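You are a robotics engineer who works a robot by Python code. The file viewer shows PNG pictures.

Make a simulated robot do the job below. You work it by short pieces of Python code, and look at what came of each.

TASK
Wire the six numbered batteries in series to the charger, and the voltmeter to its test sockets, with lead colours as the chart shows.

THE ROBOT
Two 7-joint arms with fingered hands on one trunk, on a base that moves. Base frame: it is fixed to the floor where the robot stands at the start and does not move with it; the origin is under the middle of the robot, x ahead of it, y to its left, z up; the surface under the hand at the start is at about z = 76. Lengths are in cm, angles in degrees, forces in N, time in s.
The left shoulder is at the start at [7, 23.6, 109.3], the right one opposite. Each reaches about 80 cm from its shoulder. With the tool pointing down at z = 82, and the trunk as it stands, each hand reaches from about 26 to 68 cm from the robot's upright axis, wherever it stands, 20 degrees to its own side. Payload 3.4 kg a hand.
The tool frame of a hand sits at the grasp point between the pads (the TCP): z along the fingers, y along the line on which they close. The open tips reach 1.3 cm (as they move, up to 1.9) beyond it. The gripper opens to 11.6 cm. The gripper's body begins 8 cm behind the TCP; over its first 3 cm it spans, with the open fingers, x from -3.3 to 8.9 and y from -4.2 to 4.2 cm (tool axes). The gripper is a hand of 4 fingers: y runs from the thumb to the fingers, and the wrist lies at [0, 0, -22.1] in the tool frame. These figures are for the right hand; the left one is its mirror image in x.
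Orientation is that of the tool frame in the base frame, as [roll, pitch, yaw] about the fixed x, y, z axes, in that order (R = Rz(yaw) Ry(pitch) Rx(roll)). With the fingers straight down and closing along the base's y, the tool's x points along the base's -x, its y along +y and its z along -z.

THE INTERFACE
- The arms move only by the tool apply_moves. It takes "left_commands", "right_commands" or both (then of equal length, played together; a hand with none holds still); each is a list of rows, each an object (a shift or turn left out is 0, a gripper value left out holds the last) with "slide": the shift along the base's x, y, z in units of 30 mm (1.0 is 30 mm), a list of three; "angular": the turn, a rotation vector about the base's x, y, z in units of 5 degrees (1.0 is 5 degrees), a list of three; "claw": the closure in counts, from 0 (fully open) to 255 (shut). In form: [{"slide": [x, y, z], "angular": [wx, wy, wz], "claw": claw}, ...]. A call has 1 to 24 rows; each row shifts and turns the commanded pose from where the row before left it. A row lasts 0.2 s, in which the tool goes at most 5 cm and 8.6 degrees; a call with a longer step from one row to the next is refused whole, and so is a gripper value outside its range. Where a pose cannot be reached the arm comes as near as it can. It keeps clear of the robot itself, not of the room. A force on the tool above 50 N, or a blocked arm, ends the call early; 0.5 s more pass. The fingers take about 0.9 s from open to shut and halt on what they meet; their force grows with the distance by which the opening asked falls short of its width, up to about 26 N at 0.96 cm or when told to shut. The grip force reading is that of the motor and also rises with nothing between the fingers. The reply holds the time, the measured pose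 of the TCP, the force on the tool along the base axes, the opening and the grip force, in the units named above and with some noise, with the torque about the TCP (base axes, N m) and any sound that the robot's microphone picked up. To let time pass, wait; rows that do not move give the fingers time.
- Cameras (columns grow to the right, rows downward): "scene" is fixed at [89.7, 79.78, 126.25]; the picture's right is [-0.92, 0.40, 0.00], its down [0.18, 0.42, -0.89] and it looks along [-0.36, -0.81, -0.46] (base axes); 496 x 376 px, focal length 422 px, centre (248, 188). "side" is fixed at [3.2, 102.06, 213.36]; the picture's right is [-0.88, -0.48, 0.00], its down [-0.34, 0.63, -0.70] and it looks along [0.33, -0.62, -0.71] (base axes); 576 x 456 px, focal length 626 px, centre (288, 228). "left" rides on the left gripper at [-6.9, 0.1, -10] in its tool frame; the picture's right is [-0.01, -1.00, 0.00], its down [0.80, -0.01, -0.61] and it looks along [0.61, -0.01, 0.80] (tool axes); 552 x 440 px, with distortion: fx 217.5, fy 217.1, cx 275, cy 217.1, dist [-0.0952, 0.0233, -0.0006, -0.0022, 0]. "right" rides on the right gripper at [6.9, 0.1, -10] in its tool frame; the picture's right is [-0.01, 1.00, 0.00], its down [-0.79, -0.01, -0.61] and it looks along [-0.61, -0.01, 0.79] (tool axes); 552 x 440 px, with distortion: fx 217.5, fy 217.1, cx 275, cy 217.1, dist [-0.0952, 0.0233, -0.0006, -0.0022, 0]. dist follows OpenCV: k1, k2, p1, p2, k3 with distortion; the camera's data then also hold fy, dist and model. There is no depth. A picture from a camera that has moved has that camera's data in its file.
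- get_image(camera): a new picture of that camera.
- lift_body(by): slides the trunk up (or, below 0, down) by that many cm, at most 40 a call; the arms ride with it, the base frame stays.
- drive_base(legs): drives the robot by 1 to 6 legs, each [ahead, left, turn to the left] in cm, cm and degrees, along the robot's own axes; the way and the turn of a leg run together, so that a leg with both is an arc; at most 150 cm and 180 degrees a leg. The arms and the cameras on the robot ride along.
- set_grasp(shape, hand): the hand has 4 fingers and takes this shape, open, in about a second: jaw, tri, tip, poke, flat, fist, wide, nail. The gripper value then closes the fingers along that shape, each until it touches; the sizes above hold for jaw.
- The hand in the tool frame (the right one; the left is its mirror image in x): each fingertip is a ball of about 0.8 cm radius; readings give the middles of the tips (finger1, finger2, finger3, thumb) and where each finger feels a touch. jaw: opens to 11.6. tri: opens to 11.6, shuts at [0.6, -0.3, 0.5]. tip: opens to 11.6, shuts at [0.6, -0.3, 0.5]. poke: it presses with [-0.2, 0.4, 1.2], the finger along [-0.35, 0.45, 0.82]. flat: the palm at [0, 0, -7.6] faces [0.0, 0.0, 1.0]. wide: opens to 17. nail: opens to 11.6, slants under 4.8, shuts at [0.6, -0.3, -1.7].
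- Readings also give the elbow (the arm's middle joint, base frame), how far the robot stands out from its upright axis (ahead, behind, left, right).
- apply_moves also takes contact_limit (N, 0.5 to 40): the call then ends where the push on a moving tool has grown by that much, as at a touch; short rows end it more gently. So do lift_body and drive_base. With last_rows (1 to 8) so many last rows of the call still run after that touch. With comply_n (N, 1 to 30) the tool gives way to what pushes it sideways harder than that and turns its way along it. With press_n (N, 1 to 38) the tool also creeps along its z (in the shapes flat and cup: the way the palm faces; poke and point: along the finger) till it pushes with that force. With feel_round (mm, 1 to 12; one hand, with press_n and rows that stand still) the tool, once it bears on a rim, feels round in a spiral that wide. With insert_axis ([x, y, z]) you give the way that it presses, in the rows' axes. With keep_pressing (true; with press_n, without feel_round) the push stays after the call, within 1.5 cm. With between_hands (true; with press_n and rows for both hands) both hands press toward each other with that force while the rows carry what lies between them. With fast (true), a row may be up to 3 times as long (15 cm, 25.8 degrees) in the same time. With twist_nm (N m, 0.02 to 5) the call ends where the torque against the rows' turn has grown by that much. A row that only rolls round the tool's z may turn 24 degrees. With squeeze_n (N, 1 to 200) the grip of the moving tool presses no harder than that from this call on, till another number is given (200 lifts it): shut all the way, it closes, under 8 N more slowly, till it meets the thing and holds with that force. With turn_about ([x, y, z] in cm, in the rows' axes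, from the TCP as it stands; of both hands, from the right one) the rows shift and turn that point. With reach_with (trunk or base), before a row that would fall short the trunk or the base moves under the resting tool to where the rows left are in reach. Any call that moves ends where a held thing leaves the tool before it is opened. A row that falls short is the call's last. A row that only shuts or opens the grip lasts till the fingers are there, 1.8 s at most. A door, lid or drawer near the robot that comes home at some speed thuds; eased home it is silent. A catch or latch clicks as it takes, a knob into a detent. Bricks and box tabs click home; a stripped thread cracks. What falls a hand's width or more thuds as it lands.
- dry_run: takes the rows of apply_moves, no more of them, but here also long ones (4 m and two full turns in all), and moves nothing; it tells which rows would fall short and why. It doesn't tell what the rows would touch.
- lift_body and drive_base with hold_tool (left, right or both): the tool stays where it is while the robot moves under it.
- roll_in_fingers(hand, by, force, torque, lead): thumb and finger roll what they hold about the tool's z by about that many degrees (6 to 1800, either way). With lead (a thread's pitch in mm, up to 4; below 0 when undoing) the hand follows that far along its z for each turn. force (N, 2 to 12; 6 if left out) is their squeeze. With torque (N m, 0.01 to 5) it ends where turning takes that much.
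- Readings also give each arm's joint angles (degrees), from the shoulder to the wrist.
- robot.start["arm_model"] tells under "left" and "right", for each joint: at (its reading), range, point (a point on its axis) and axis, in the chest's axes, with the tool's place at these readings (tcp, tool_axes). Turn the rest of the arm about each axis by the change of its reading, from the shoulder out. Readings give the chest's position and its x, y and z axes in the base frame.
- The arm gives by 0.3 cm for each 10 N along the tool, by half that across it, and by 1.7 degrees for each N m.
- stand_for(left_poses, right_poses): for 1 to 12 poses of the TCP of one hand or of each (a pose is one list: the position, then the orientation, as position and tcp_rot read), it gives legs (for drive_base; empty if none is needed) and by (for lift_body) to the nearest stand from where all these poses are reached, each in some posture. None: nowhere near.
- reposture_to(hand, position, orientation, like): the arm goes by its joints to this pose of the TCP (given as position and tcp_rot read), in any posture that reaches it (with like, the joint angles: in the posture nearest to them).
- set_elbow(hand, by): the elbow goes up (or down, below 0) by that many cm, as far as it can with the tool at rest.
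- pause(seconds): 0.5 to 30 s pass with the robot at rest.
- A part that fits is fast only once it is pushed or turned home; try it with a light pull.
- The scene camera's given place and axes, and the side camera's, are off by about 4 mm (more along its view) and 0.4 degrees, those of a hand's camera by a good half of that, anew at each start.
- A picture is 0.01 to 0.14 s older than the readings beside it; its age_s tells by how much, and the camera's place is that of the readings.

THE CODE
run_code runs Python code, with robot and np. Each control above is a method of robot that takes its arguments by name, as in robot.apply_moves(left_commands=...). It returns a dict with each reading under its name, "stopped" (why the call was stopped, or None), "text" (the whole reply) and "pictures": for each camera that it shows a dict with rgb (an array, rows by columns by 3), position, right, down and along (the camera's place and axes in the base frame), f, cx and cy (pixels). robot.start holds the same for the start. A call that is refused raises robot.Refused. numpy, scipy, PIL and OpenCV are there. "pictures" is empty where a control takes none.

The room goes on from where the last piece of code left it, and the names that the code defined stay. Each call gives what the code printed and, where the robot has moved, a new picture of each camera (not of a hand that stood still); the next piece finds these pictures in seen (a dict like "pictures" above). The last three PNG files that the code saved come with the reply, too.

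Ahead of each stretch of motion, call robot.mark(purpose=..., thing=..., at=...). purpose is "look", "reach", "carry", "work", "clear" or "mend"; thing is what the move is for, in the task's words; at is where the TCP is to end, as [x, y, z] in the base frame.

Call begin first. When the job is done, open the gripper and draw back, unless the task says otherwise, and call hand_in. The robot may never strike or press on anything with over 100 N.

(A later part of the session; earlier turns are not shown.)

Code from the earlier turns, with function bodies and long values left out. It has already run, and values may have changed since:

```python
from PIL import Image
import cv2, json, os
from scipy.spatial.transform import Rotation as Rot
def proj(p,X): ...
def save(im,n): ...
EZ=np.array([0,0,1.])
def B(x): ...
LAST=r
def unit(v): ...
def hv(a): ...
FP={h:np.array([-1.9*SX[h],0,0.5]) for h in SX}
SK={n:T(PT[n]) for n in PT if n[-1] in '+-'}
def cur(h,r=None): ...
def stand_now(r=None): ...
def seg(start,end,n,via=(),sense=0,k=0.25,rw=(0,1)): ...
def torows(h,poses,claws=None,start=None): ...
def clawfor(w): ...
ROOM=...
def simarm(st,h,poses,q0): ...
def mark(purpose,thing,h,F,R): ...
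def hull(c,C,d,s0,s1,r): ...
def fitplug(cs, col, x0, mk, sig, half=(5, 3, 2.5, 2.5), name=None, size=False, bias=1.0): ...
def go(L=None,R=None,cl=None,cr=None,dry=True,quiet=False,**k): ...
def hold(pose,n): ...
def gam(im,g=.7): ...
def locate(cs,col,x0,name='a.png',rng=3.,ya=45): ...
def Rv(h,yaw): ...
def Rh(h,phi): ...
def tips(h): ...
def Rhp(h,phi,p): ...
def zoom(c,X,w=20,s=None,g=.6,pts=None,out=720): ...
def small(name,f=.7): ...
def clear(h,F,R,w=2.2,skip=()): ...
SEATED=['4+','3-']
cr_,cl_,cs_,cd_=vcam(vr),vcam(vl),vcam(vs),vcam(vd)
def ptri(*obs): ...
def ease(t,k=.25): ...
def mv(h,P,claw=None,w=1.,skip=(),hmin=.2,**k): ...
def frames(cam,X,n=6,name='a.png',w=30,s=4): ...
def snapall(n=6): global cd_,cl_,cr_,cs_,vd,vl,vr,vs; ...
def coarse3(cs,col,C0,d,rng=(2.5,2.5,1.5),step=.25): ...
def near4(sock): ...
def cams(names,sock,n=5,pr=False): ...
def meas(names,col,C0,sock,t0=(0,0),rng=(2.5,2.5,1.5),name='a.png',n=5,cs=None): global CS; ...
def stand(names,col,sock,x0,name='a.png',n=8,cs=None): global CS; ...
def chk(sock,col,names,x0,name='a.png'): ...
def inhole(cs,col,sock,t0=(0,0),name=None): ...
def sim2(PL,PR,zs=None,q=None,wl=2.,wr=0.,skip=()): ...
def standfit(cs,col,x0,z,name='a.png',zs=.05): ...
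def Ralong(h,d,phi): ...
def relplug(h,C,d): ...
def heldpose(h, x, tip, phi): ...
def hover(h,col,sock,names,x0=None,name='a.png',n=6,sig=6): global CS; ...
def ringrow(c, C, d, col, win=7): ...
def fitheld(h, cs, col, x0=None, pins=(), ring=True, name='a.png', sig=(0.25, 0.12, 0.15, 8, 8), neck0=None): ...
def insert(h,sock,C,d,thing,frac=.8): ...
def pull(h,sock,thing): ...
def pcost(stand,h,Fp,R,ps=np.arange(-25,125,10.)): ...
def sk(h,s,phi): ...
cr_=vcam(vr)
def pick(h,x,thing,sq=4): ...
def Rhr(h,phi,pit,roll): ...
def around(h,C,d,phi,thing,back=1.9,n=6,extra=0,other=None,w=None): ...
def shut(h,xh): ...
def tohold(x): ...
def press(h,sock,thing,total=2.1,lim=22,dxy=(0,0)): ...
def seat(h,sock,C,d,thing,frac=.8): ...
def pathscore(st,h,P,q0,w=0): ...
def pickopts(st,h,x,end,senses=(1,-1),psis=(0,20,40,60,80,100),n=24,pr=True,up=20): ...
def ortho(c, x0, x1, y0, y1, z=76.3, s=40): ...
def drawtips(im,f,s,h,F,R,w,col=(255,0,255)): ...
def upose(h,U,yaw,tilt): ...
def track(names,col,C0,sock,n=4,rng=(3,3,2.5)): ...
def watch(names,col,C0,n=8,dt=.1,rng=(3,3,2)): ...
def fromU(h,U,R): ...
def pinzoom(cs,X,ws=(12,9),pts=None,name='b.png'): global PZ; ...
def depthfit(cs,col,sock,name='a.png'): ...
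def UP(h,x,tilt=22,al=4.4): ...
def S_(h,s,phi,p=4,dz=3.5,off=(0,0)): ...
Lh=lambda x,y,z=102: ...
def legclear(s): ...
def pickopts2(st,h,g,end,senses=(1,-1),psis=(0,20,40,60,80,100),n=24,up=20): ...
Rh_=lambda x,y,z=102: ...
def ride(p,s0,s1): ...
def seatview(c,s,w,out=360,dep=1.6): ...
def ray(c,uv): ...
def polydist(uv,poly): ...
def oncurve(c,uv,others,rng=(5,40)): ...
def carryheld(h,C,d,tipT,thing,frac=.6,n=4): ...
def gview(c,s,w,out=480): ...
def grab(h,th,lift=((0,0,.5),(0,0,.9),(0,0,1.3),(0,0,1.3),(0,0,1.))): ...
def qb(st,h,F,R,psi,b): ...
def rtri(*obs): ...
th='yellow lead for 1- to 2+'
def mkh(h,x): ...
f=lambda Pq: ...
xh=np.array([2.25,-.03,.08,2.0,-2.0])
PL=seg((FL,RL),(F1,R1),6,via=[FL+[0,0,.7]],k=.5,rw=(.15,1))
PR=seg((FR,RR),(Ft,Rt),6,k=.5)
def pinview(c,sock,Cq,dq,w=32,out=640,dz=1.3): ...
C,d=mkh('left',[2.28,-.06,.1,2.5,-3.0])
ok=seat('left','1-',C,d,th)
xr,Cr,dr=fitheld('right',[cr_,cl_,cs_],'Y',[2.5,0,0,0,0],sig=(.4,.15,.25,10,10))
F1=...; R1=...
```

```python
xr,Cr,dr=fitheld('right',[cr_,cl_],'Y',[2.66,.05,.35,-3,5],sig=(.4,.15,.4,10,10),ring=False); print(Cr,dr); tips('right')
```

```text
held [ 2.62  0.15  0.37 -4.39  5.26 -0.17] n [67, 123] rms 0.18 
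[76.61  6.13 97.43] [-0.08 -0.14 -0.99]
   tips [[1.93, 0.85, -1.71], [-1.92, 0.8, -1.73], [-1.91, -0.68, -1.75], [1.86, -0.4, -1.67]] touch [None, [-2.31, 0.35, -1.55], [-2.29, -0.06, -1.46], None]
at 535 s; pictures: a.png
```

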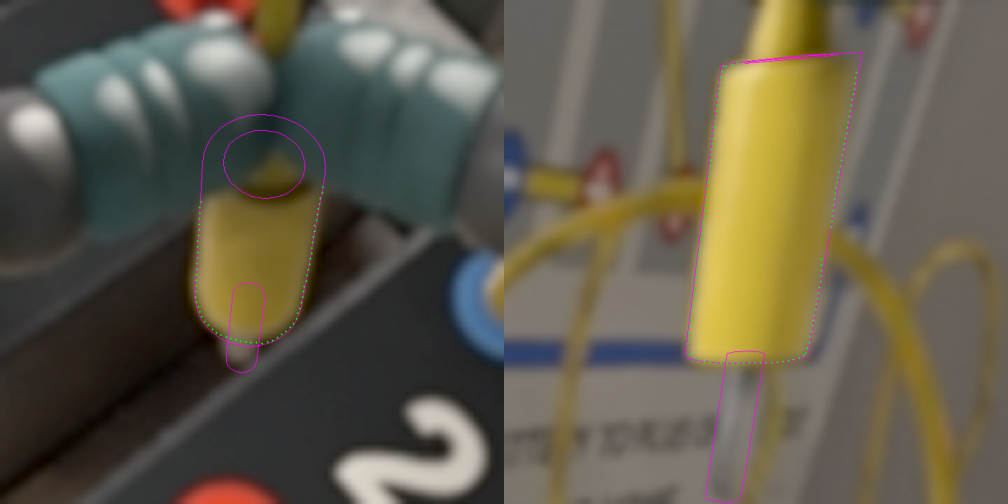

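```python
def wouldsee(h,c,F2,R2,X):
    F,R=cur(h); X=np.atleast_2d(X); return np.round(proj(c,B(F+(X-F2)@R2@R.T)))
FL,RL=cur('left')
for Ft,ph,p in (((71,20,91.5),-42,15),((70.5,19.5,92),-45,22),((70,19,92),-50,25),((70,20,91),-40,25),((69,19,90),-45,20)):
    Rt=Rhp('left',ph,p); print(Ft,ph,p,wouldsee('left',cl_,np.array(Ft),Rt,[SK['2+'],SK['2+']+[0,0,3],SK['2+']+[0,0,6]]).tolist())
F1,R1=heldpose('right',xr,SK['2+']+[0,0,1.0],28); print(F1,R1[:,2])
Ft=np.array([70,20,91.]); Rt=Rhp('left',-43,23)
PL=hold((FL,RL),2)+seg((FL,RL),(Ft,Rt),10,via=[FL-3.5*RL[:,2]],k=.4,rw=(.3,1))
FR,RR=cur('right'); PR=hold((FR,RR),4)+seg((FR,RR),(F1,R1),10,via=[np.r_[F1[:2],FR[2]-2]],k=.4,rw=(0,.8))
sim2(PL,PR,skip=('1-',))
print(robot.dry_run(left_commands=torows('left',PL+[PL[-1]]*2),right_commands=torows('right',PR))['text'])
```

```text
(71, 20, 91.5) -42 15 [[339.0, 173.0], [346.0, 153.0], [353.0, 127.0]]
(70.5, 19.5, 92) -45 22 [[328.0, 158.0], [334.0, 138.0], [341.0, 113.0]]
(70, 19, 92) -50 25 [[312.0, 149.0], [316.0, 128.0], [321.0, 102.0]]
(70, 20, 91) -40 25 [[342.0, 145.0], [350.0, 123.0], [359.0, 96.0]]
(69, 19, 90) -45 20 [[318.0, 145.0], [322.0, 122.0], [328.0, 93.0]]
[75.99  5.17 91.66] [ 0.88  0.46 -0.09]
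   left [ 13  12 -42 105  33 -41  74] psi 33 m 34 j 16 arm {} hand {'boxes': 2.5, 'charger': 1.0}
   right [-24  20   0 119  48 -10  57] psi 22 m 16 j 6 arm {} hand {}
   between 7.1 (row 13)
every row is in reach
left fingertips at the last pose, as now bent (base frame): [[73.7, 9.1, 94.7], [72.8, 10.3, 91.2], [71.6, 9.2, 91.2], [72.6, 8.1, 94.7]]
right fingertips at the last pose, as now bent (base frame): [[76.5, -6.0, 95.5], [76.3, -6.4, 91.7], [75.7, -5.2, 91.6], [76.1, -4.9, 95.4]]
at 535 s; pictures: scene, side
```

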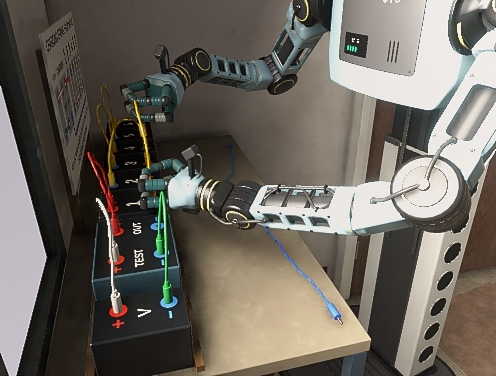

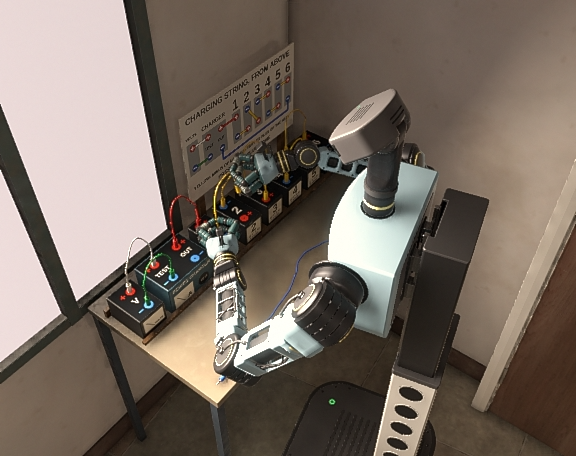

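```python
Ft=np.array([70,19.8,91.2]); Rt=Rhp('left',-45,21)
PL=hold((FL,RL),2)+seg((FL,RL),(Ft,Rt),10,via=[FL-3.5*RL[:,2]+[0,0,.8]],k=.4,rw=(.3,1))
mark('carry',th,'right',F1,R1)
go(L=PL,R=PR,cl=clawfor(2.2))
snapall(8)
xr,C,d=fitheld('right',[cr_,cl_],'Y',xr,sig=(.4,.15,.4,10,10),ring=False,name=None); print(C,d,C+3*d-SK['2+'])
save(np.hstack([pinview(cr_,'2+',C,d),pinview(cl_,'2+',C,d,26,dz=2),pinview(cs_,'2+',C,d,20)]),'a.png')
```

```text
t 539.1 stopped: None stand [ 22.76  17.54  13.28 120.51]
  left F [70.14 19.92 91.39] z [ 0.66 -0.66 -0.36] w 2.23 g 0.0 f [-1.61 -0.03  0.  ] q [ 10   8 -38 105  38 -42  65] el [30.1 46.  94.2]
  right F [75.98  5.29 91.64] z [ 0.88  0.46 -0.09] w 0.01 g 4.5 f [-0.17 -0.23  0.3 ] q [-24  21   0 120  45 -10  60] el [ 29.6 -14.9  95.9]
    right_touch : [None, [-2.29, 0.37, -1.43], [-2.27, -0.05, -1.59], None]
held [ 2.41  0.2   0.56 -4.13  3.83 -0.04] n [63, 59] rms 0.12 
[76.53  5.34 89.2 ] [-0.02 -0.01 -1.  ] [0.21 0.38 1.17]
at 539 s; pictures: scene, right, left, side, a.png
```

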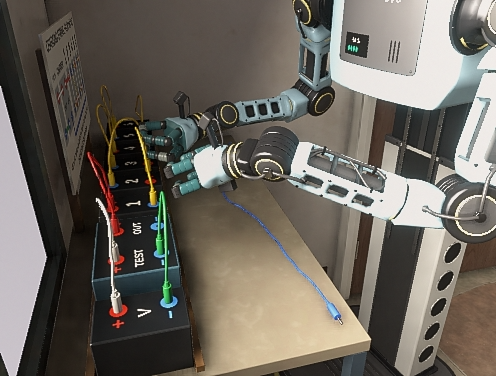

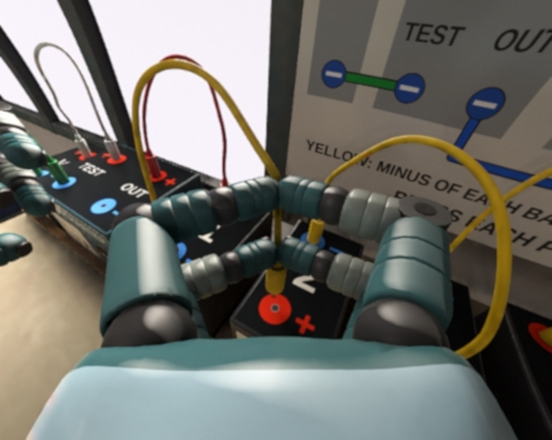

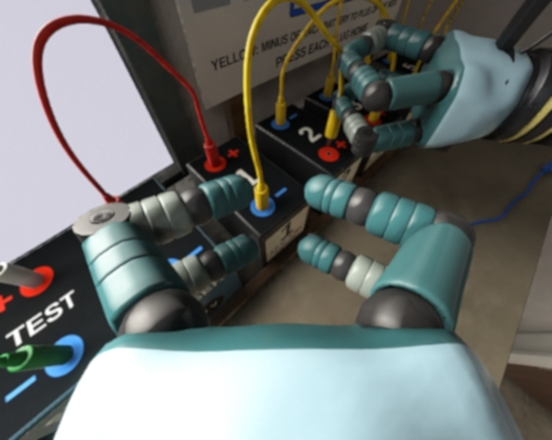

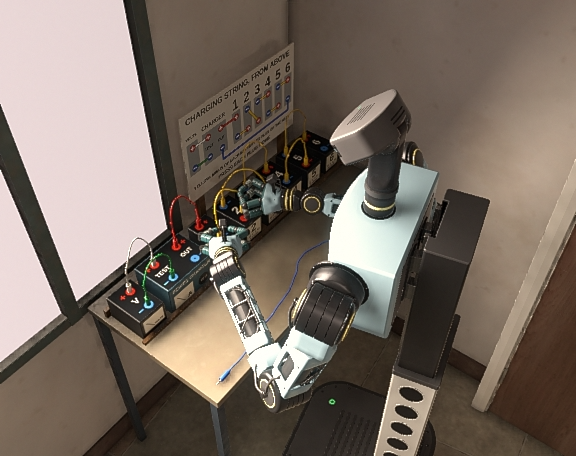

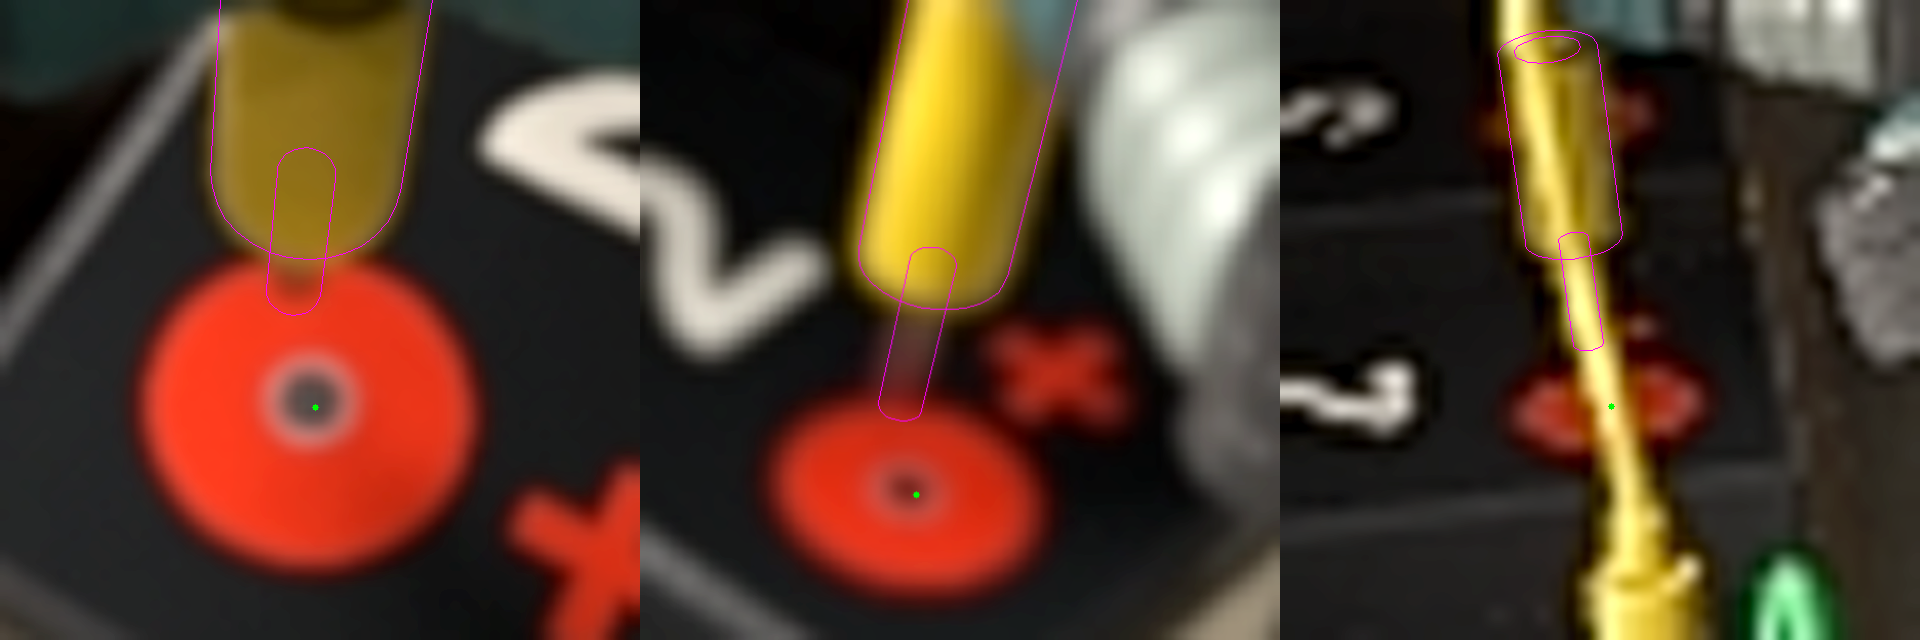

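```python
C=C-np.array([.06,.04,.05])
dep=insert('right','2+',C,d,th); tips('right')
snapall(8)
x=inhole([cr_,cl_],'Y','2+',name='a.png'); print(x); small('a.png')
```

```text
t 541.5 stopped: stopped in row 8 (right hand): the force on the tool changed by as much as was asked; the commanded pose now lies on the row's line, as far along as the tool got stand [ 22.78  17.53  13.28 120.51]
  right F [75.68  4.88 89.97] z [ 0.88  0.46 -0.08] w 0.01 g 5.0 f [ 0.52  0.58 -0.2 ] q [-24  25  -2 116  47  -4  60] el [ 29.9 -16.5  96.6]
    right_touch : [None, [-2.22, 0.42, -1.49], [-2.21, -0.2, -1.52], None]
    stopped in row 8 (right hand) : the force on the tool changed by as much as was asked; the commanded pose now lies on the row's line, as far along as the tool got
pin depth 0.54
   tips [[1.93, 0.85, -1.71], [-1.92, 0.8, -1.73], [-1.91, -0.68, -1.75], [1.86, -0.4, -1.67]] touch [None, [-2.22, 0.42, -1.49], [-2.21, -0.2, -1.52], None]
fit [-0.05 -0.63  0.61  0.07 -0.01] bias -0.08 n [64, 53] rms 0.12 
[-0.05 -0.63  0.61  0.07 -0.01]
at 541 s; pictures: scene, right, side, a.png
```

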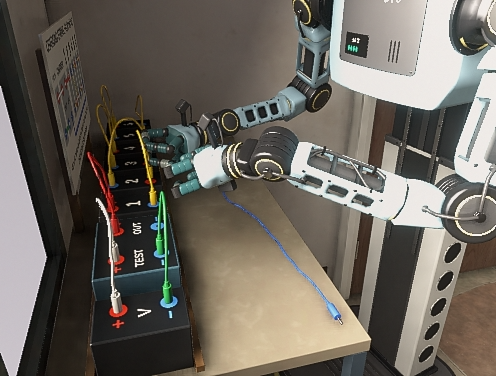

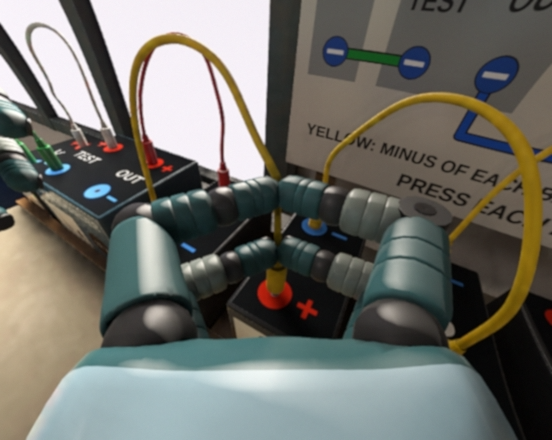

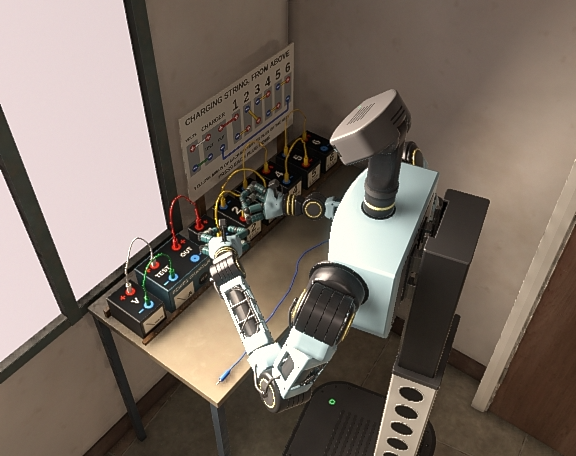

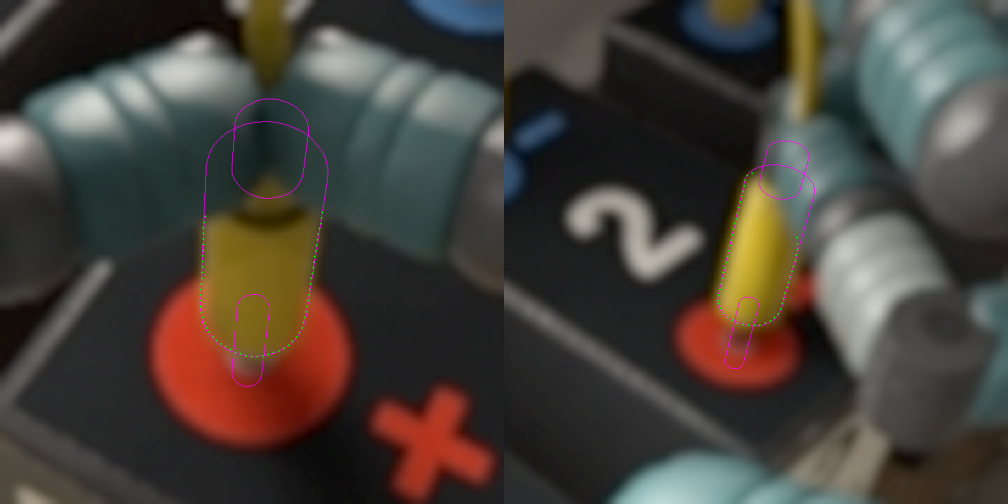

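```python
F,R=cur('right'); Rg=Rh('right',28); Fg=SK['2+']+[.03,0,4.72]-.08*Rg[:,2]
mark('reach',th+': grip on the neck for pressing','right',Fg,Rg)
go(R=[(F,R)]+seg((F,R),(Fg,Rg),3,k=.4),cr=clawfor(1.7))
Cq=SK['2+']+[.05,0,3-.6]; v=relplug('right',Cq,-EZ)
xh=np.array([(Cq-cur('right')[0])@-EZ,v[1],v[2],0,0])
ok=shut('right',xh); print(ok)
if ok:
    ok2=press('right','2+',th,total=2.3)
    if ok2:
        pull('right','2+',th); SEATED.append('2+')
snapall(4)
save(np.hstack([seatview(cr_,'2+',45),seatview(cl_,'2+',30),seatview(cs_,'2+',24)]),'a.png')
```

```text
t 543.5 stopped: None stand [ 22.76  17.53  13.28 120.51]
  right F [76.24  4.86 89.59] z [0.88 0.47 0.  ] w 1.77 g 0.0 f [0.27 0.24 0.  ] q [-22  31  -8 112  51   7  64] el [ 31.8 -18.5  97.9]
axis in hand y -0.03 z 0.10 along 2.16 d [-1.   -0.01 -0.  ]
t 545.3 stopped: None stand [ 22.74  17.53  13.28 120.52]
  right F [76.31  4.89 89.9 ] z [ 0.88  0.47 -0.  ] w 0.0 g 11.4 f [0.24 0.12 0.84] q [-22  31  -7 112  51   7  64] el [ 32.  -18.7  97.4]
    right_touch : [None, [-2.11, 0.34, -1.77], [-2.22, -0.25, -1.81], None]
   tips [[1.91, 0.55, -1.71], [-1.98, 0.81, -1.69], [-1.89, -0.75, -1.69], [1.81, -0.55, -1.77]] touch [None, [-2.11, 0.34, -1.77], [-2.22, -0.25, -1.81], None]
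True
t 547.6 stopped: stopped in row 8 (right hand): the force on the tool changed by as much as was asked; the commanded pose now lies on the row's line, as far along as the tool got stand [ 22.68  17.51  13.28 120.5 ]
  right F [76.3   4.94 88.59] z [0.88 0.47 0.  ] w 0.0 g 26.1 f [-2.76  0.2   8.8 ] q [-21  32 -10 109  51  10  65] el [ 32.4 -19.   98. ]
    right_touch : [None, [-1.86, 0.29, -1.75], [-1.86, -0.25, -1.75], None]
    heard : snap
    stopped in row 8 (right hand) : the force on the tool changed by as much as was asked; the commanded pose now lies on the row's line, as far along as the tool got
   tips [[1.91, 0.55, -1.71], [-1.98, 0.81, -1.69], [-1.89, -0.75, -1.69], [1.81, -0.55, -1.77]] touch [None, [-1.86, 0.29, -1.75], [-1.86, -0.25, -1.75], None]
t 548.7 stopped: None stand [ 22.88  17.44  13.28 120.48]
  right F [76.39  4.92 89.12] z [0.89 0.46 0.01] w 0.0 g 26.2 f [-0.9   0.27 -0.93] q [-22  32  -9 111  51   9  65] el [ 32.2 -19.   97.8]
    right_touch : [None, [-2.28, 0.27, -1.82], [-2.26, -0.3, -1.79], None]
   tips [[1.91, 0.55, -1.71], [-1.98, 0.81, -1.69], [-1.98, -0.67, -1.68], [1.81, -0.55, -1.77]] touch [None, [-2.28, 0.27, -1.82], [-2.26, -0.3, -1.79], None]
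at 549 s; pictures: scene, right, side, a.png
```

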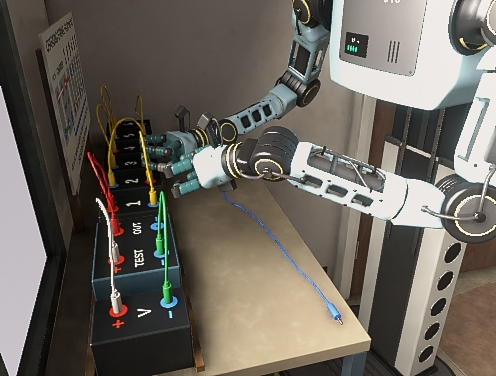

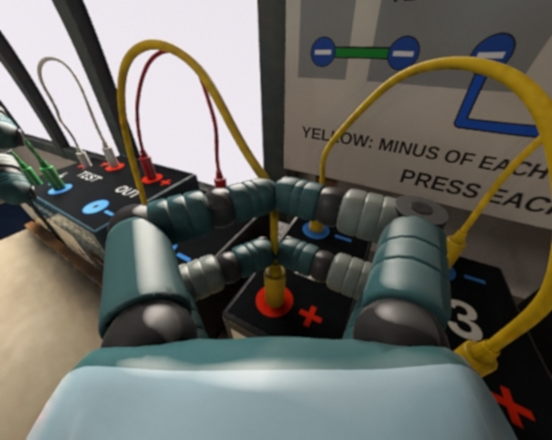

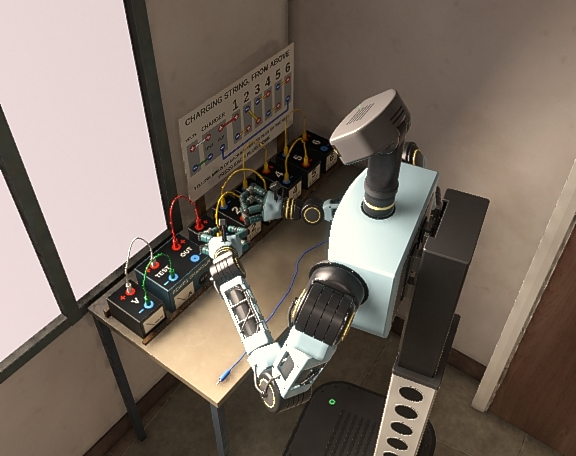

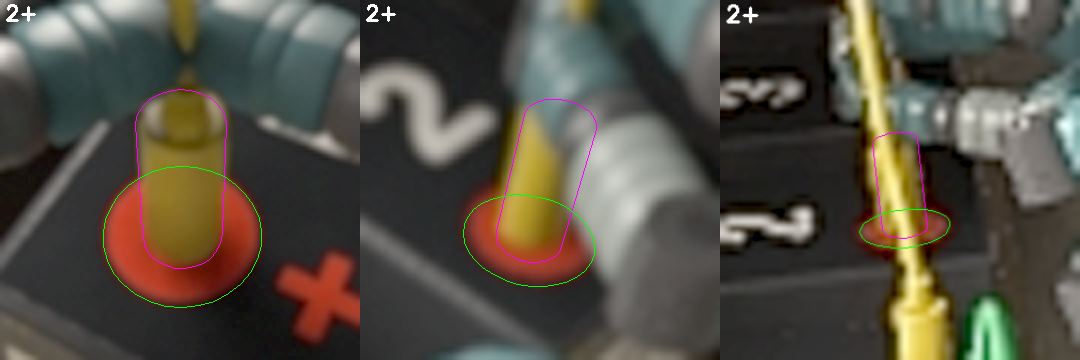

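```python
snapall(8)
x=inhole([cr_,cl_],'Y','2+',name=None)
H=SK['2+']
def mk(x): dd=unit([x[0]/57.3,x[1]/57.3,-1]); return H+[x[3],x[4],0]+(x[2]-3)*dd,dd
x=fitplug([cr_,cl_],'Y',np.r_[0,0,1.5,.05,0],mk,[8,8,.5,.06,.06],half=(3,2.5,2,2),name='a.png'); small('a.png')
H=SK['1-']; x=fitplug([cl_,cs_],'Y',np.r_[0,0,1.5,.05,0],mk,[8,8,.5,.06,.06],half=(3,2.5,2,2),name='b.png'); small('b.png')
```

```text
fit [-1.6  -1.1   0.75  0.07  0.  ] bias -0.10 n [59, 32] rms 0.24 
fit [-3.   -1.5   1.46  0.02 -0.02] bias -0.14 n [88, 47] rms 0.23 
fit [-0.18  3.35  1.49  0.05  0.01] bias -0.17 n [26, 17] rms 0.10
at 549 s; pictures: a.png, b.png
```

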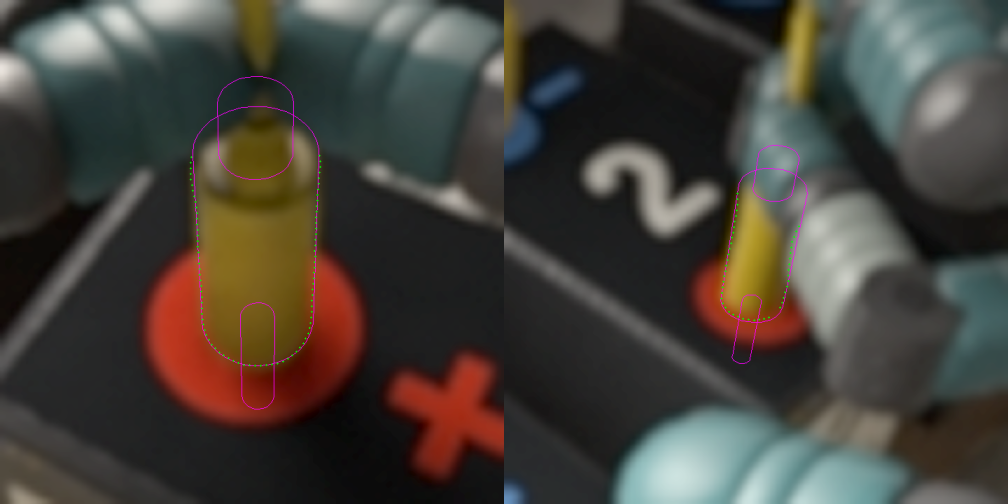

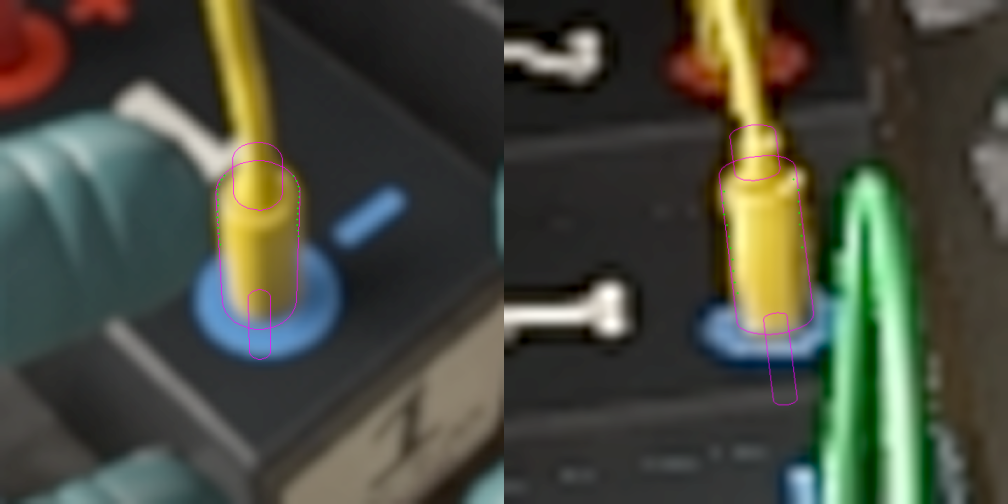

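```python
print(ROOM)
snapall(8)
ia,f,s=ortho(cs_,44,58,36,52,76.65,40); ib,_,_=ortho(cd_,44,58,36,52,76.65,40)
save(np.hstack([ia,ib]),'a.png')
save(cv2.resize(gam(cs_['rgb']),None,fx=2,fy=2,interpolation=cv2.INTER_CUBIC),'b.png')
```

```text
{'table': ([46.9, -44, 70], [98, 51, 76.05]), 'boxes': ([73.9, -40, 76], [86.7, 19, 85.05]), 'charger': ([73.9, 21, 76], [86.2, 38.8, 86]), 'V': ([73.9, 41, 76], [86, 49, 84]), 'chart': ([90.8, -38.6, 76], [93, 11.5, 117]), 'back': ([97.5, -60, 0], [110, 150, 250]), 'wall': ([-100, -60, 0], [110, -45.3, 250]), 'frame': ([-8, -60, 0], [4, -34, 210]), 'rail': ([72.2, -43, 76], [74.2, 50, 77.1])}
at 549 s; pictures: a.png, b.png
```

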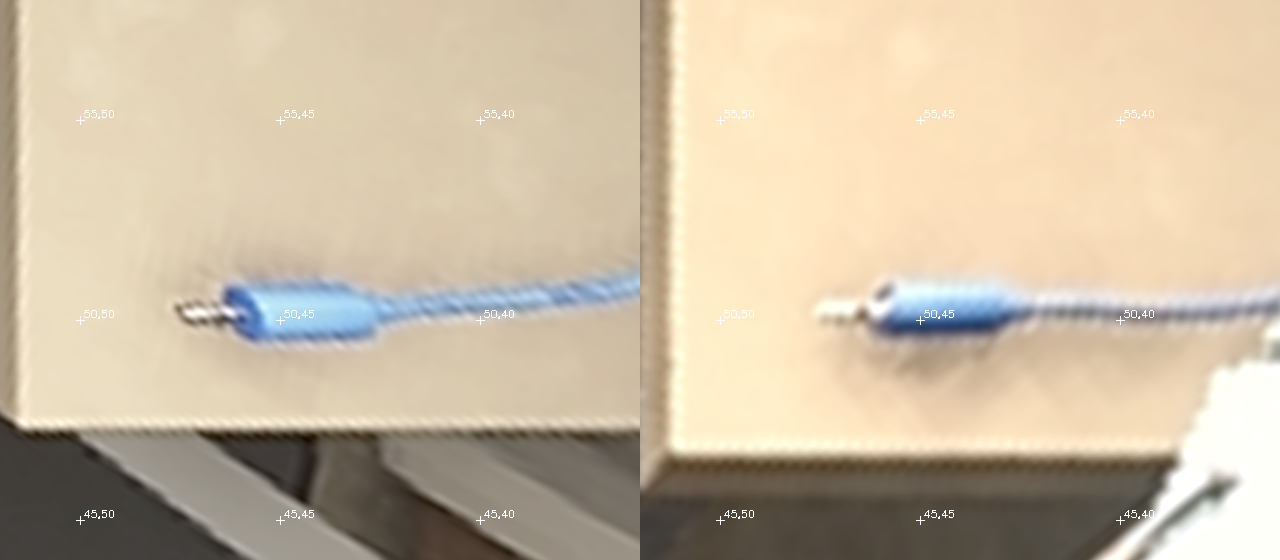

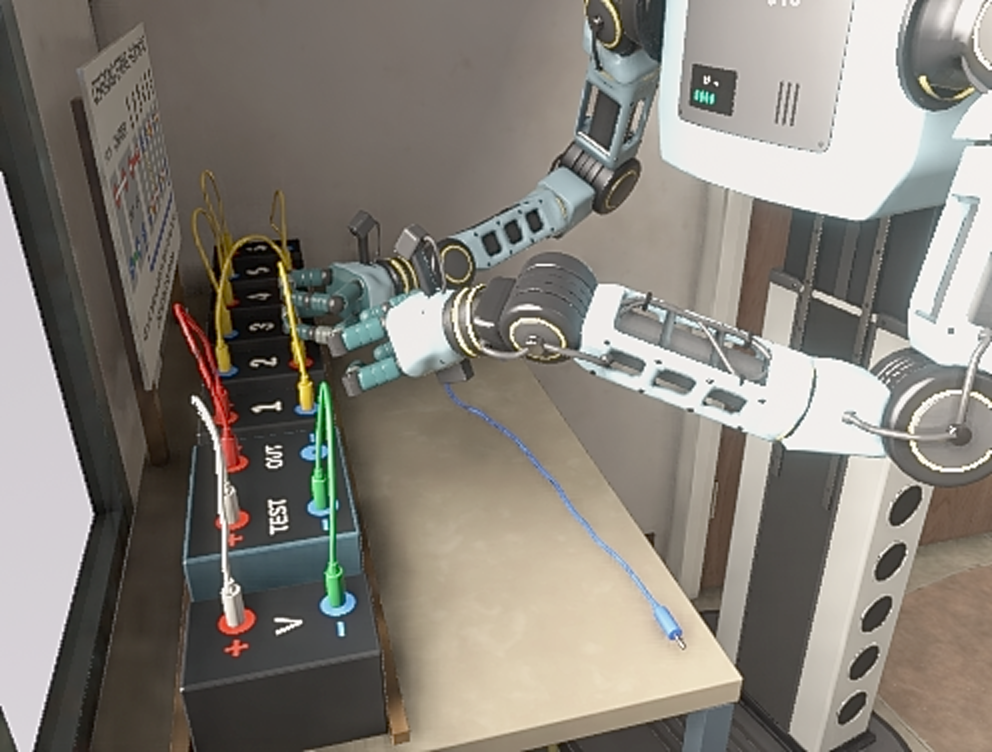

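```python
st=stand_now(); print(st)
xa=locate([cs_,cd_],'B',[50.25,44.6,91],rng=1.,ya=10); print(xa); small('a.png')
gL=(np.array([50.25,42.0,77.08]),Rv('left',91)); gR=(np.array([49.7,-31.3,77.08]),Rv('right',-88))
for zs in (120.5,116,112):
  s2=np.r_[st[:3],zs]; print('zs',zs)
  print(' left'); pickopts2(s2,'left',gL,(SK['O-']+[0,0,7],Rh('left',-8)),up=18)
  print(' right'); pickopts2(s2,'right',gR,(SK['6-']+[0,0,7],Rh('right',-8)),up=18)
```

```text
[ 22.88  17.44  13.28 120.48]
fit [50.25 44.43 91.63] bias -0.14 n [40, 25] rms 0.26 
[50.25 44.43 91.63]
zs 120.5
 left
   sense 1 turn 121 psi 0 b 1 [ -15   -3  -13  117   -6 -103   -2] m0 12 m 2 j 7 ca 14.3 -> [ -6 -18 -22  95  -1  -6  72] -8.0
   sense 1 turn 121 psi 20 b 1 [ -10   14  -23  117    9 -102   15] m0 12 m 2 j 7 ca 14.3 -> [ -6 -18 -22  95  -1  -6  72] -8.0
   sense 1 turn 121 psi 40 b 1 [  0  30 -36 117  24 -98  31] m0 17 m 2 j 7 ca 14.3 -> [ -6 -16 -23  95 -13  -6  86] -6.0
   sense 1 turn 121 psi 60 b 1 [ 15  43 -54 117  36 -89  45] m0 25 m 2 j 9 ca 14.1 -> [ -3 -12 -27  95 -43  -8 121] 1.0
   sense 1 turn 121 psi 80 b 1 [ 39  50 -80 117  47 -79  57] m0 26 m 2 j 10 ca 13.9 -> [ 13  10 -50  95 -63 -29 168] 36.0
   sense 1 turn 121 psi 100 b 1 [  66   48 -110  117   55  -66   68] m0 26 m 2 j 11 ca 13.9 -> [ 13  10 -50  95 -63 -29 168] 36.0
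 right
   sense 1 turn 134 psi 0 b 1 [-25   3  57 111  22 -99 -39] m0 15 m 13 j 6 ca 12.0 -> [  4   4  69  90  82 -48   8] -30.0
   sense 1 turn 134 psi 20 b 1 [-38  14  49 111  36 -91 -26] m0 23 m 15 j 6 ca 12.0 -> [  4   4  69  90  82 -48   8] -30.0
   sense 1 turn 134 psi 40 b 1 [-52  25  43 111  48 -81 -14] m0 14 m 12 j 6 ca 12.4 -> [  0   6  65  90  87 -44   8] -23.0
zs 116
 left
 right
   sense 1 turn 134 psi 0 b 1 [ -24    4   60  118   24 -107  -39] m0 7 m 7 j 5 ca 8.1 -> [  6   4  69  98  74 -50  18] -30.0
   sense 1 turn 134 psi 20 b 1 [-39  14  54 118  39 -99 -24] m0 16 m 10 j 5 ca 8.1 -> [  6   4  69  98  74 -50  18] -30.0
   sense 1 turn 134 psi 40 b 1 [-54  25  50 118  51 -87 -13] m0 11 m 10 j 5 ca 9.1 -> [  0   7  65  98  78 -46  20] -23.0
zs 112
 left
 right
   sense 1 turn 134 psi 20 b 1 [ -39   16   58  123   42 -106  -23] m0 9 m 8 j 5 ca 4.5 -> [  7   6  69 104  68 -53  27] -30.0
   sense 1 turn 134 psi 40 b 1 [-56  26  56 123  55 -93 -12] m0 10 m 8 j 5 ca 6.0 -> [  1   8  65 104  72 -47  30] -22.0
at 549 s; pictures: a.png
```

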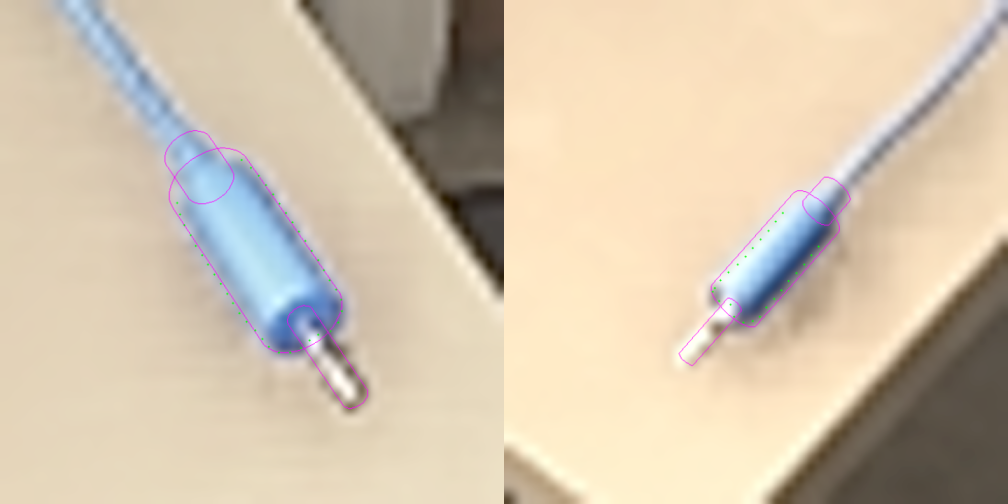

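```python
FL,RL=cur('left'); FR,RR=cur('right')
hL=(np.array([50.25,41.8,80.0]),Rv('left',91.5)); hR=(np.array([49.9,-31.0,82.0]),Rv('right',-88))
PL=hold((FL,RL),2)+seg((FL,RL),hL,22,via=[np.array([60,29,90.]),np.array([52,40,85.])],k=.3,rw=(0.05,.95))
PR=hold((FR,RR),2)+seg((FR,RR),hR,22,via=[FR-11*RR[:,2]+[0,0,1],np.array([56,-8,92.]),np.array([51,-27,88.])],k=.3,rw=(.2,1))
for P in (PL,PR):
    print('max step',max(np.linalg.norm((a[0]-a[1]@FP['left'])-(b[0]-b[1]@FP['left'])) for a,b in zip(P,P[1:])),max(np.degrees(np.linalg.norm(Rot.from_matrix(a[1].T@b[1]).as_rotvec())) for a,b in zip(P,P[1:])))
sim2(PL,PR,wl=2.2,wr=2.2,skip=('2+',))
for p in PR[2:9]: print(np.round(p[0],1),np.round(p[1][:,2],2),clear('right',*p,2.2))
print(robot.dry_run(left_commands=torows('left',PL),right_commands=torows('right',PR))['text'])
```

```text
max step 2.6138395545527944 5.885689315230973
max step 3.801983018315989 8.983211879604754
   left [ 14  42 -49 122  37 -95  45] psi 57 m 14 j 4 arm {} hand {}
   right [-59  30  49 119  55 -83  -9] psi 47 m -5 j 72 arm {} hand {'boxes': 3.0, '3+': 1.8}
   between 7.0 (row 0)
[76.2  4.8 89.1] [0.89 0.46 0.01] {'boxes': 3.0, '3+': 2.3, '2+': 0.8}
[75.6  4.5 89.2] [0.89 0.46 0.01] {'3+': 2.0, '2+': 1.0}
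[74.7  4.  89.3] [0.89 0.46 0.01] {'3+': 1.8, '2+': 1.6}
[73.3  3.2 89.4] [0.89 0.46 0.01] {'3+': 1.9, '2+': 2.8}
[71.6  2.1 89.6] [0.89 0.46 0.  ] {}
[69.5  0.6 89.8] [ 0.89  0.46 -0.03] {}
[67.1 -1.3 90. ] [ 0.88  0.46 -0.08] {}
every row is in reach
left fingertips at the last pose, as now bent (base frame): [[57.1, 30.3, 79.7], [57.6, 34.1, 79.8], [53.8, 34.5, 79.7], [53.3, 30.8, 79.7]]
right fingertips at the last pose, as now bent (base frame): [[46.0, -34.2, 82.1], [45.8, -38.0, 82.0], [44.3, -37.8, 82.0], [44.9, -34.1, 82.1]]
at 549 s; pictures: scene, side
```

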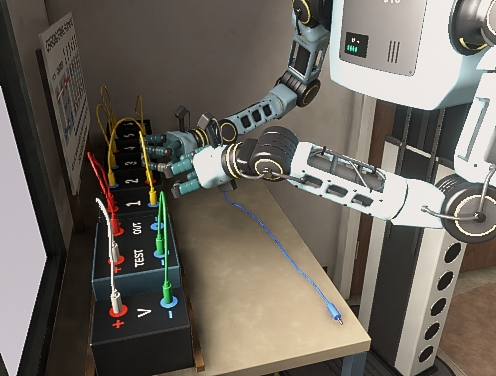

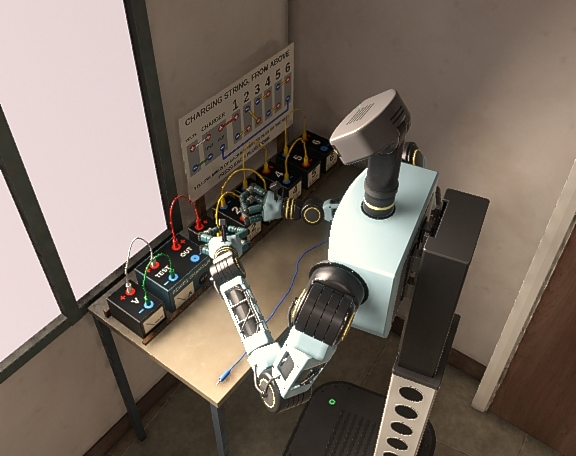

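```python
def steps(h,P,start=None):
    P=[start or cur(h)]+list(P)
    return round(max(np.linalg.norm((a[0]-a[1]@FP[h])-(b[0]-b[1]@FP[h])) for a,b in zip(P,P[1:])),2),round(max(np.degrees(np.linalg.norm(Rot.from_matrix(a[1].T@b[1]).as_rotvec())) for a,b in zip(P,P[1:])),2)
for v2,v3 in (([66,-8,88.],[56,-27,86.]),([64,-6,86.],[58,-28,84.]),([68,-12,88.],[58,-30,85.])):
    PR=hold((FR,RR),2)+seg((FR,RR),hR,22,via=[FR-11*RR[:,2]+[0,0,.5],np.array(v2),np.array(v3)],k=.22,rw=(.15,1))
    print(steps('right',PR)); sim2(PL,PR,wl=2.2,wr=2.2,skip=('2+',))
    o=simarm(stand_now(),'right',PR,LAST['right_joint angles']); print([np.round(x['q']).astype(int).tolist() for x in o[4::3]])
```

```text
(np.float64(3.29), np.float64(7.59))
   left [ 14  42 -49 122  37 -95  45] psi 57 m 14 j 4 arm {} hand {}
   right [-59  30  49 119  55 -83  -9] psi 47 m 3 j 11 arm {} hand {'boxes': 3.0, '3+': 1.6}
   between 7.0 (row 0)
[[-26, 35, -8, 113, 53, 12, 64], [-42, 38, 2, 122, 52, 10, 64], [-59, 38, 21, 131, 57, -8, 54], [-61, 26, 38, 133, 70, -39, 27], [-61, 24, 49, 128, 69, -61, 12], [-61, 27, 52, 122, 63, -76, -2], [-60, 30, 50, 119, 56, -83, -8]]
(np.float64(3.3), np.float64(7.59))
   left [ 14  42 -49 122  37 -95  45] psi 57 m 14 j 4 arm {} hand {}
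   right [-60  30  49 119  56 -83  -8] psi 48 m 3 j 10 arm {} hand {'boxes': 3.0, '3+': 1.6}
   between 7.0 (row 0)
[[-26, 35, -8, 113, 53, 12, 64], [-42, 38, 1, 121, 54, 11, 62], [-58, 36, 19, 130, 58, -8, 51], [-61, 27, 35, 132, 69, -36, 28], [-60, 26, 46, 126, 68, -59, 12], [-60, 29, 50, 120, 63, -74, -2], [-60, 30, 49, 119, 56, -82, -8]]
(np.float64(3.23), np.float64(7.59))
   left [ 14  42 -49 122  37 -95  45] psi 57 m 14 j 4 arm {} hand {}
   right [-60  30  49 119  56 -83  -8] psi 48 m 2 j 26 arm {} hand {'boxes': 3.0, '3+': 1.5}
   between 7.0 (row 0)
[[-26, 35, -8, 113, 53, 12, 65], [-42, 41, 2, 121, 55, 12, 64], [-62, 46, 23, 128, 54, -3, 64], [-61, 31, 40, 128, 76, -37, 24], [-60, 29, 49, 123, 73, -59, 10], [-60, 29, 52, 119, 64, -75, -3], [-60, 30, 49, 119, 56, -82, -8]]
at 549 s; pictures: none, as the robot has not moved
```

```python
PR=hold((FR,RR),2)+seg((FR,RR),hR,22,via=[FR-11*RR[:,2]+[0,0,.5],np.array([64,-6,86.]),np.array([58,-28,84.])],k=.22,rw=(.15,1))
th='blue lead for O- to 6-'
mark('reach',th,'right',*hR)
go(L=PL,R=PR,cl=[clawfor(2.2)]*10+[clawfor(1.6)]*14,cr=[clawfor(2.2)]*10+[clawfor(1.6)]*14)
snapall(6)
ia,f,s=ortho(cl_,45,56,35,50,76.5,45); drawtips(ia,f,s,'left',np.array([50.25,41.8,77.08]),Rv('left',91.5),1.6)
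ib,f,s=ortho(cr_,44.5,55.5,-39,-24,76.5,45); drawtips(ib,f,s,'right',np.array([49.9,-31,77.08]),Rv('right',-88),1.6)
save(np.hstack([ia[:490],ib[:490]]),'a.png')
```

```text
t 555.4 stopped: None stand [ 22.74  17.51  13.28 120.61]
  left F [50.2  41.92 79.85] z [ 0. -0. -1.] w 1.58 g 0.0 f [-0.62 -0.6   0.4 ] q [ 13  42 -49 122  37 -95  45] el [26.7 59.9 99.6]
  right F [ 49.92 -31.07  81.91] z [ 0.  0. -1.] w 1.69 g 0.0 f [ 1.07  0.26 -0.4 ] q [-52  25  50 118  51 -89 -13] el [ 20.4 -21.1 104.3]
at 555 s; pictures: scene, right, left, side, a.png
```

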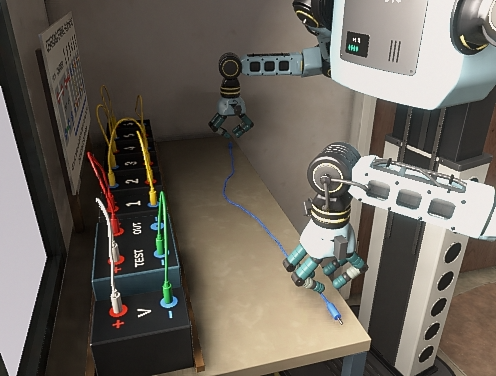

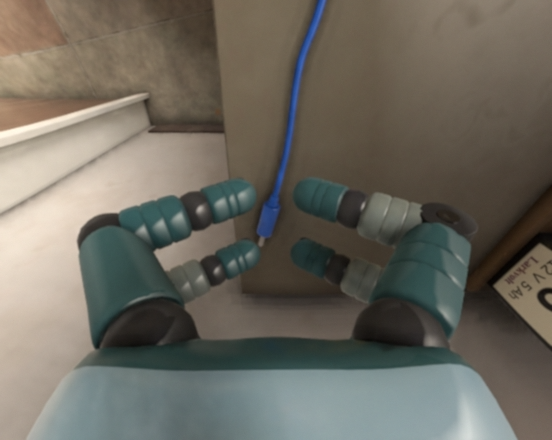

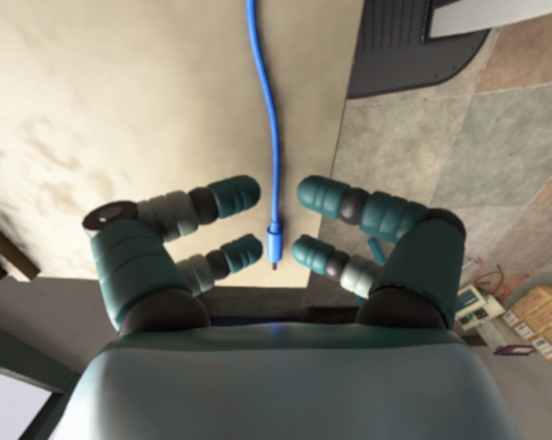

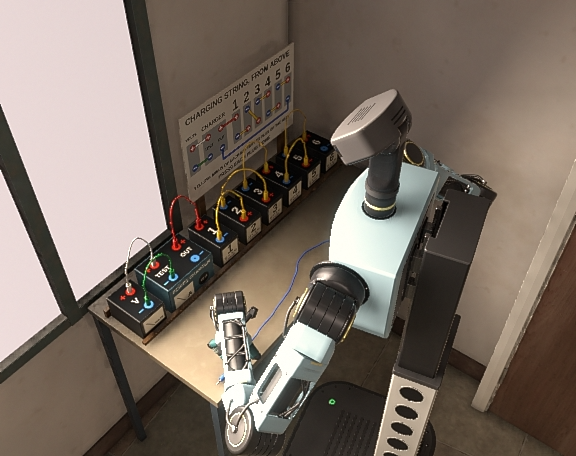

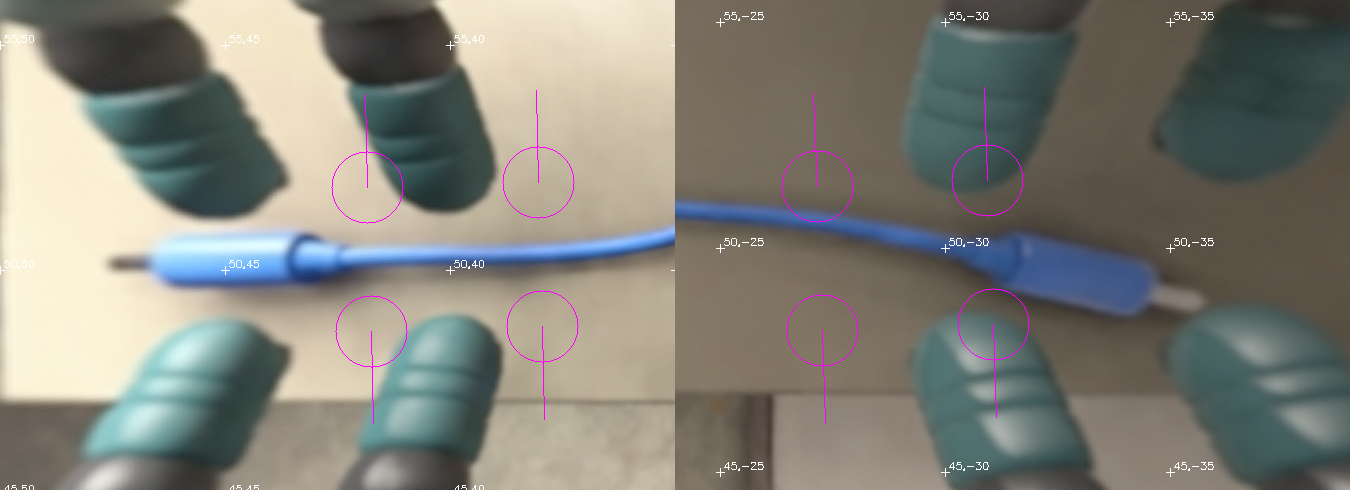

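```python
xa=locate([cl_,cs_],'B',[50.25,44.6,91],rng=.5,ya=6,name='a.png'); xb=locate([cr_,cs_],'B',[49.45,-32.9,-102],rng=.5,ya=6,name='b.png')
A=np.array(Image.open('a.png')); Bm=np.array(Image.open('b.png')); save(cv2.resize(np.hstack([A[:,:720],Bm]),None,fx=.65,fy=.65,interpolation=cv2.INTER_AREA),'a.png')
im,f,s=ortho(cs_,44,66,-38,50,76.2,16); save(im,'b.png')
gL=(np.r_[xa[:2]-2.58*hv(xa[2])[:2],77.08],Rv('left',xa[2])); gR=(np.r_[xb[:2]-2.58*hv(xb[2])[:2],77.08],Rv('right',xb[2]+2.5))
ia,f,s=ortho(cl_,45,56,35,50,76.65,45); drawtips(ia,f,s,'left',*gL,1.6); cv2.circle(ia,f(gL[0]),3,(255,255,0),-1)
ib,f,s=ortho(cr_,44.5,55.5,-39,-24,76.65,45); drawtips(ib,f,s,'right',*gR,1.6); cv2.circle(ib,f(gR[0]),3,(255,255,0),-1)
save(np.hstack([ia[:490],ib[:490]]),'c.png'); print(gL[0],gR[0])
```

```text
fit [50.27 44.41 91.17] bias -0.44 n [88, 40] rms 0.34 
fit [  49.44  -32.55 -102.87] bias -0.36 n [87, 9] rms 0.19 
[50.32 41.83 77.08] [ 50.02 -30.04  77.08]
at 555 s; pictures: a.png, b.png, c.png
```

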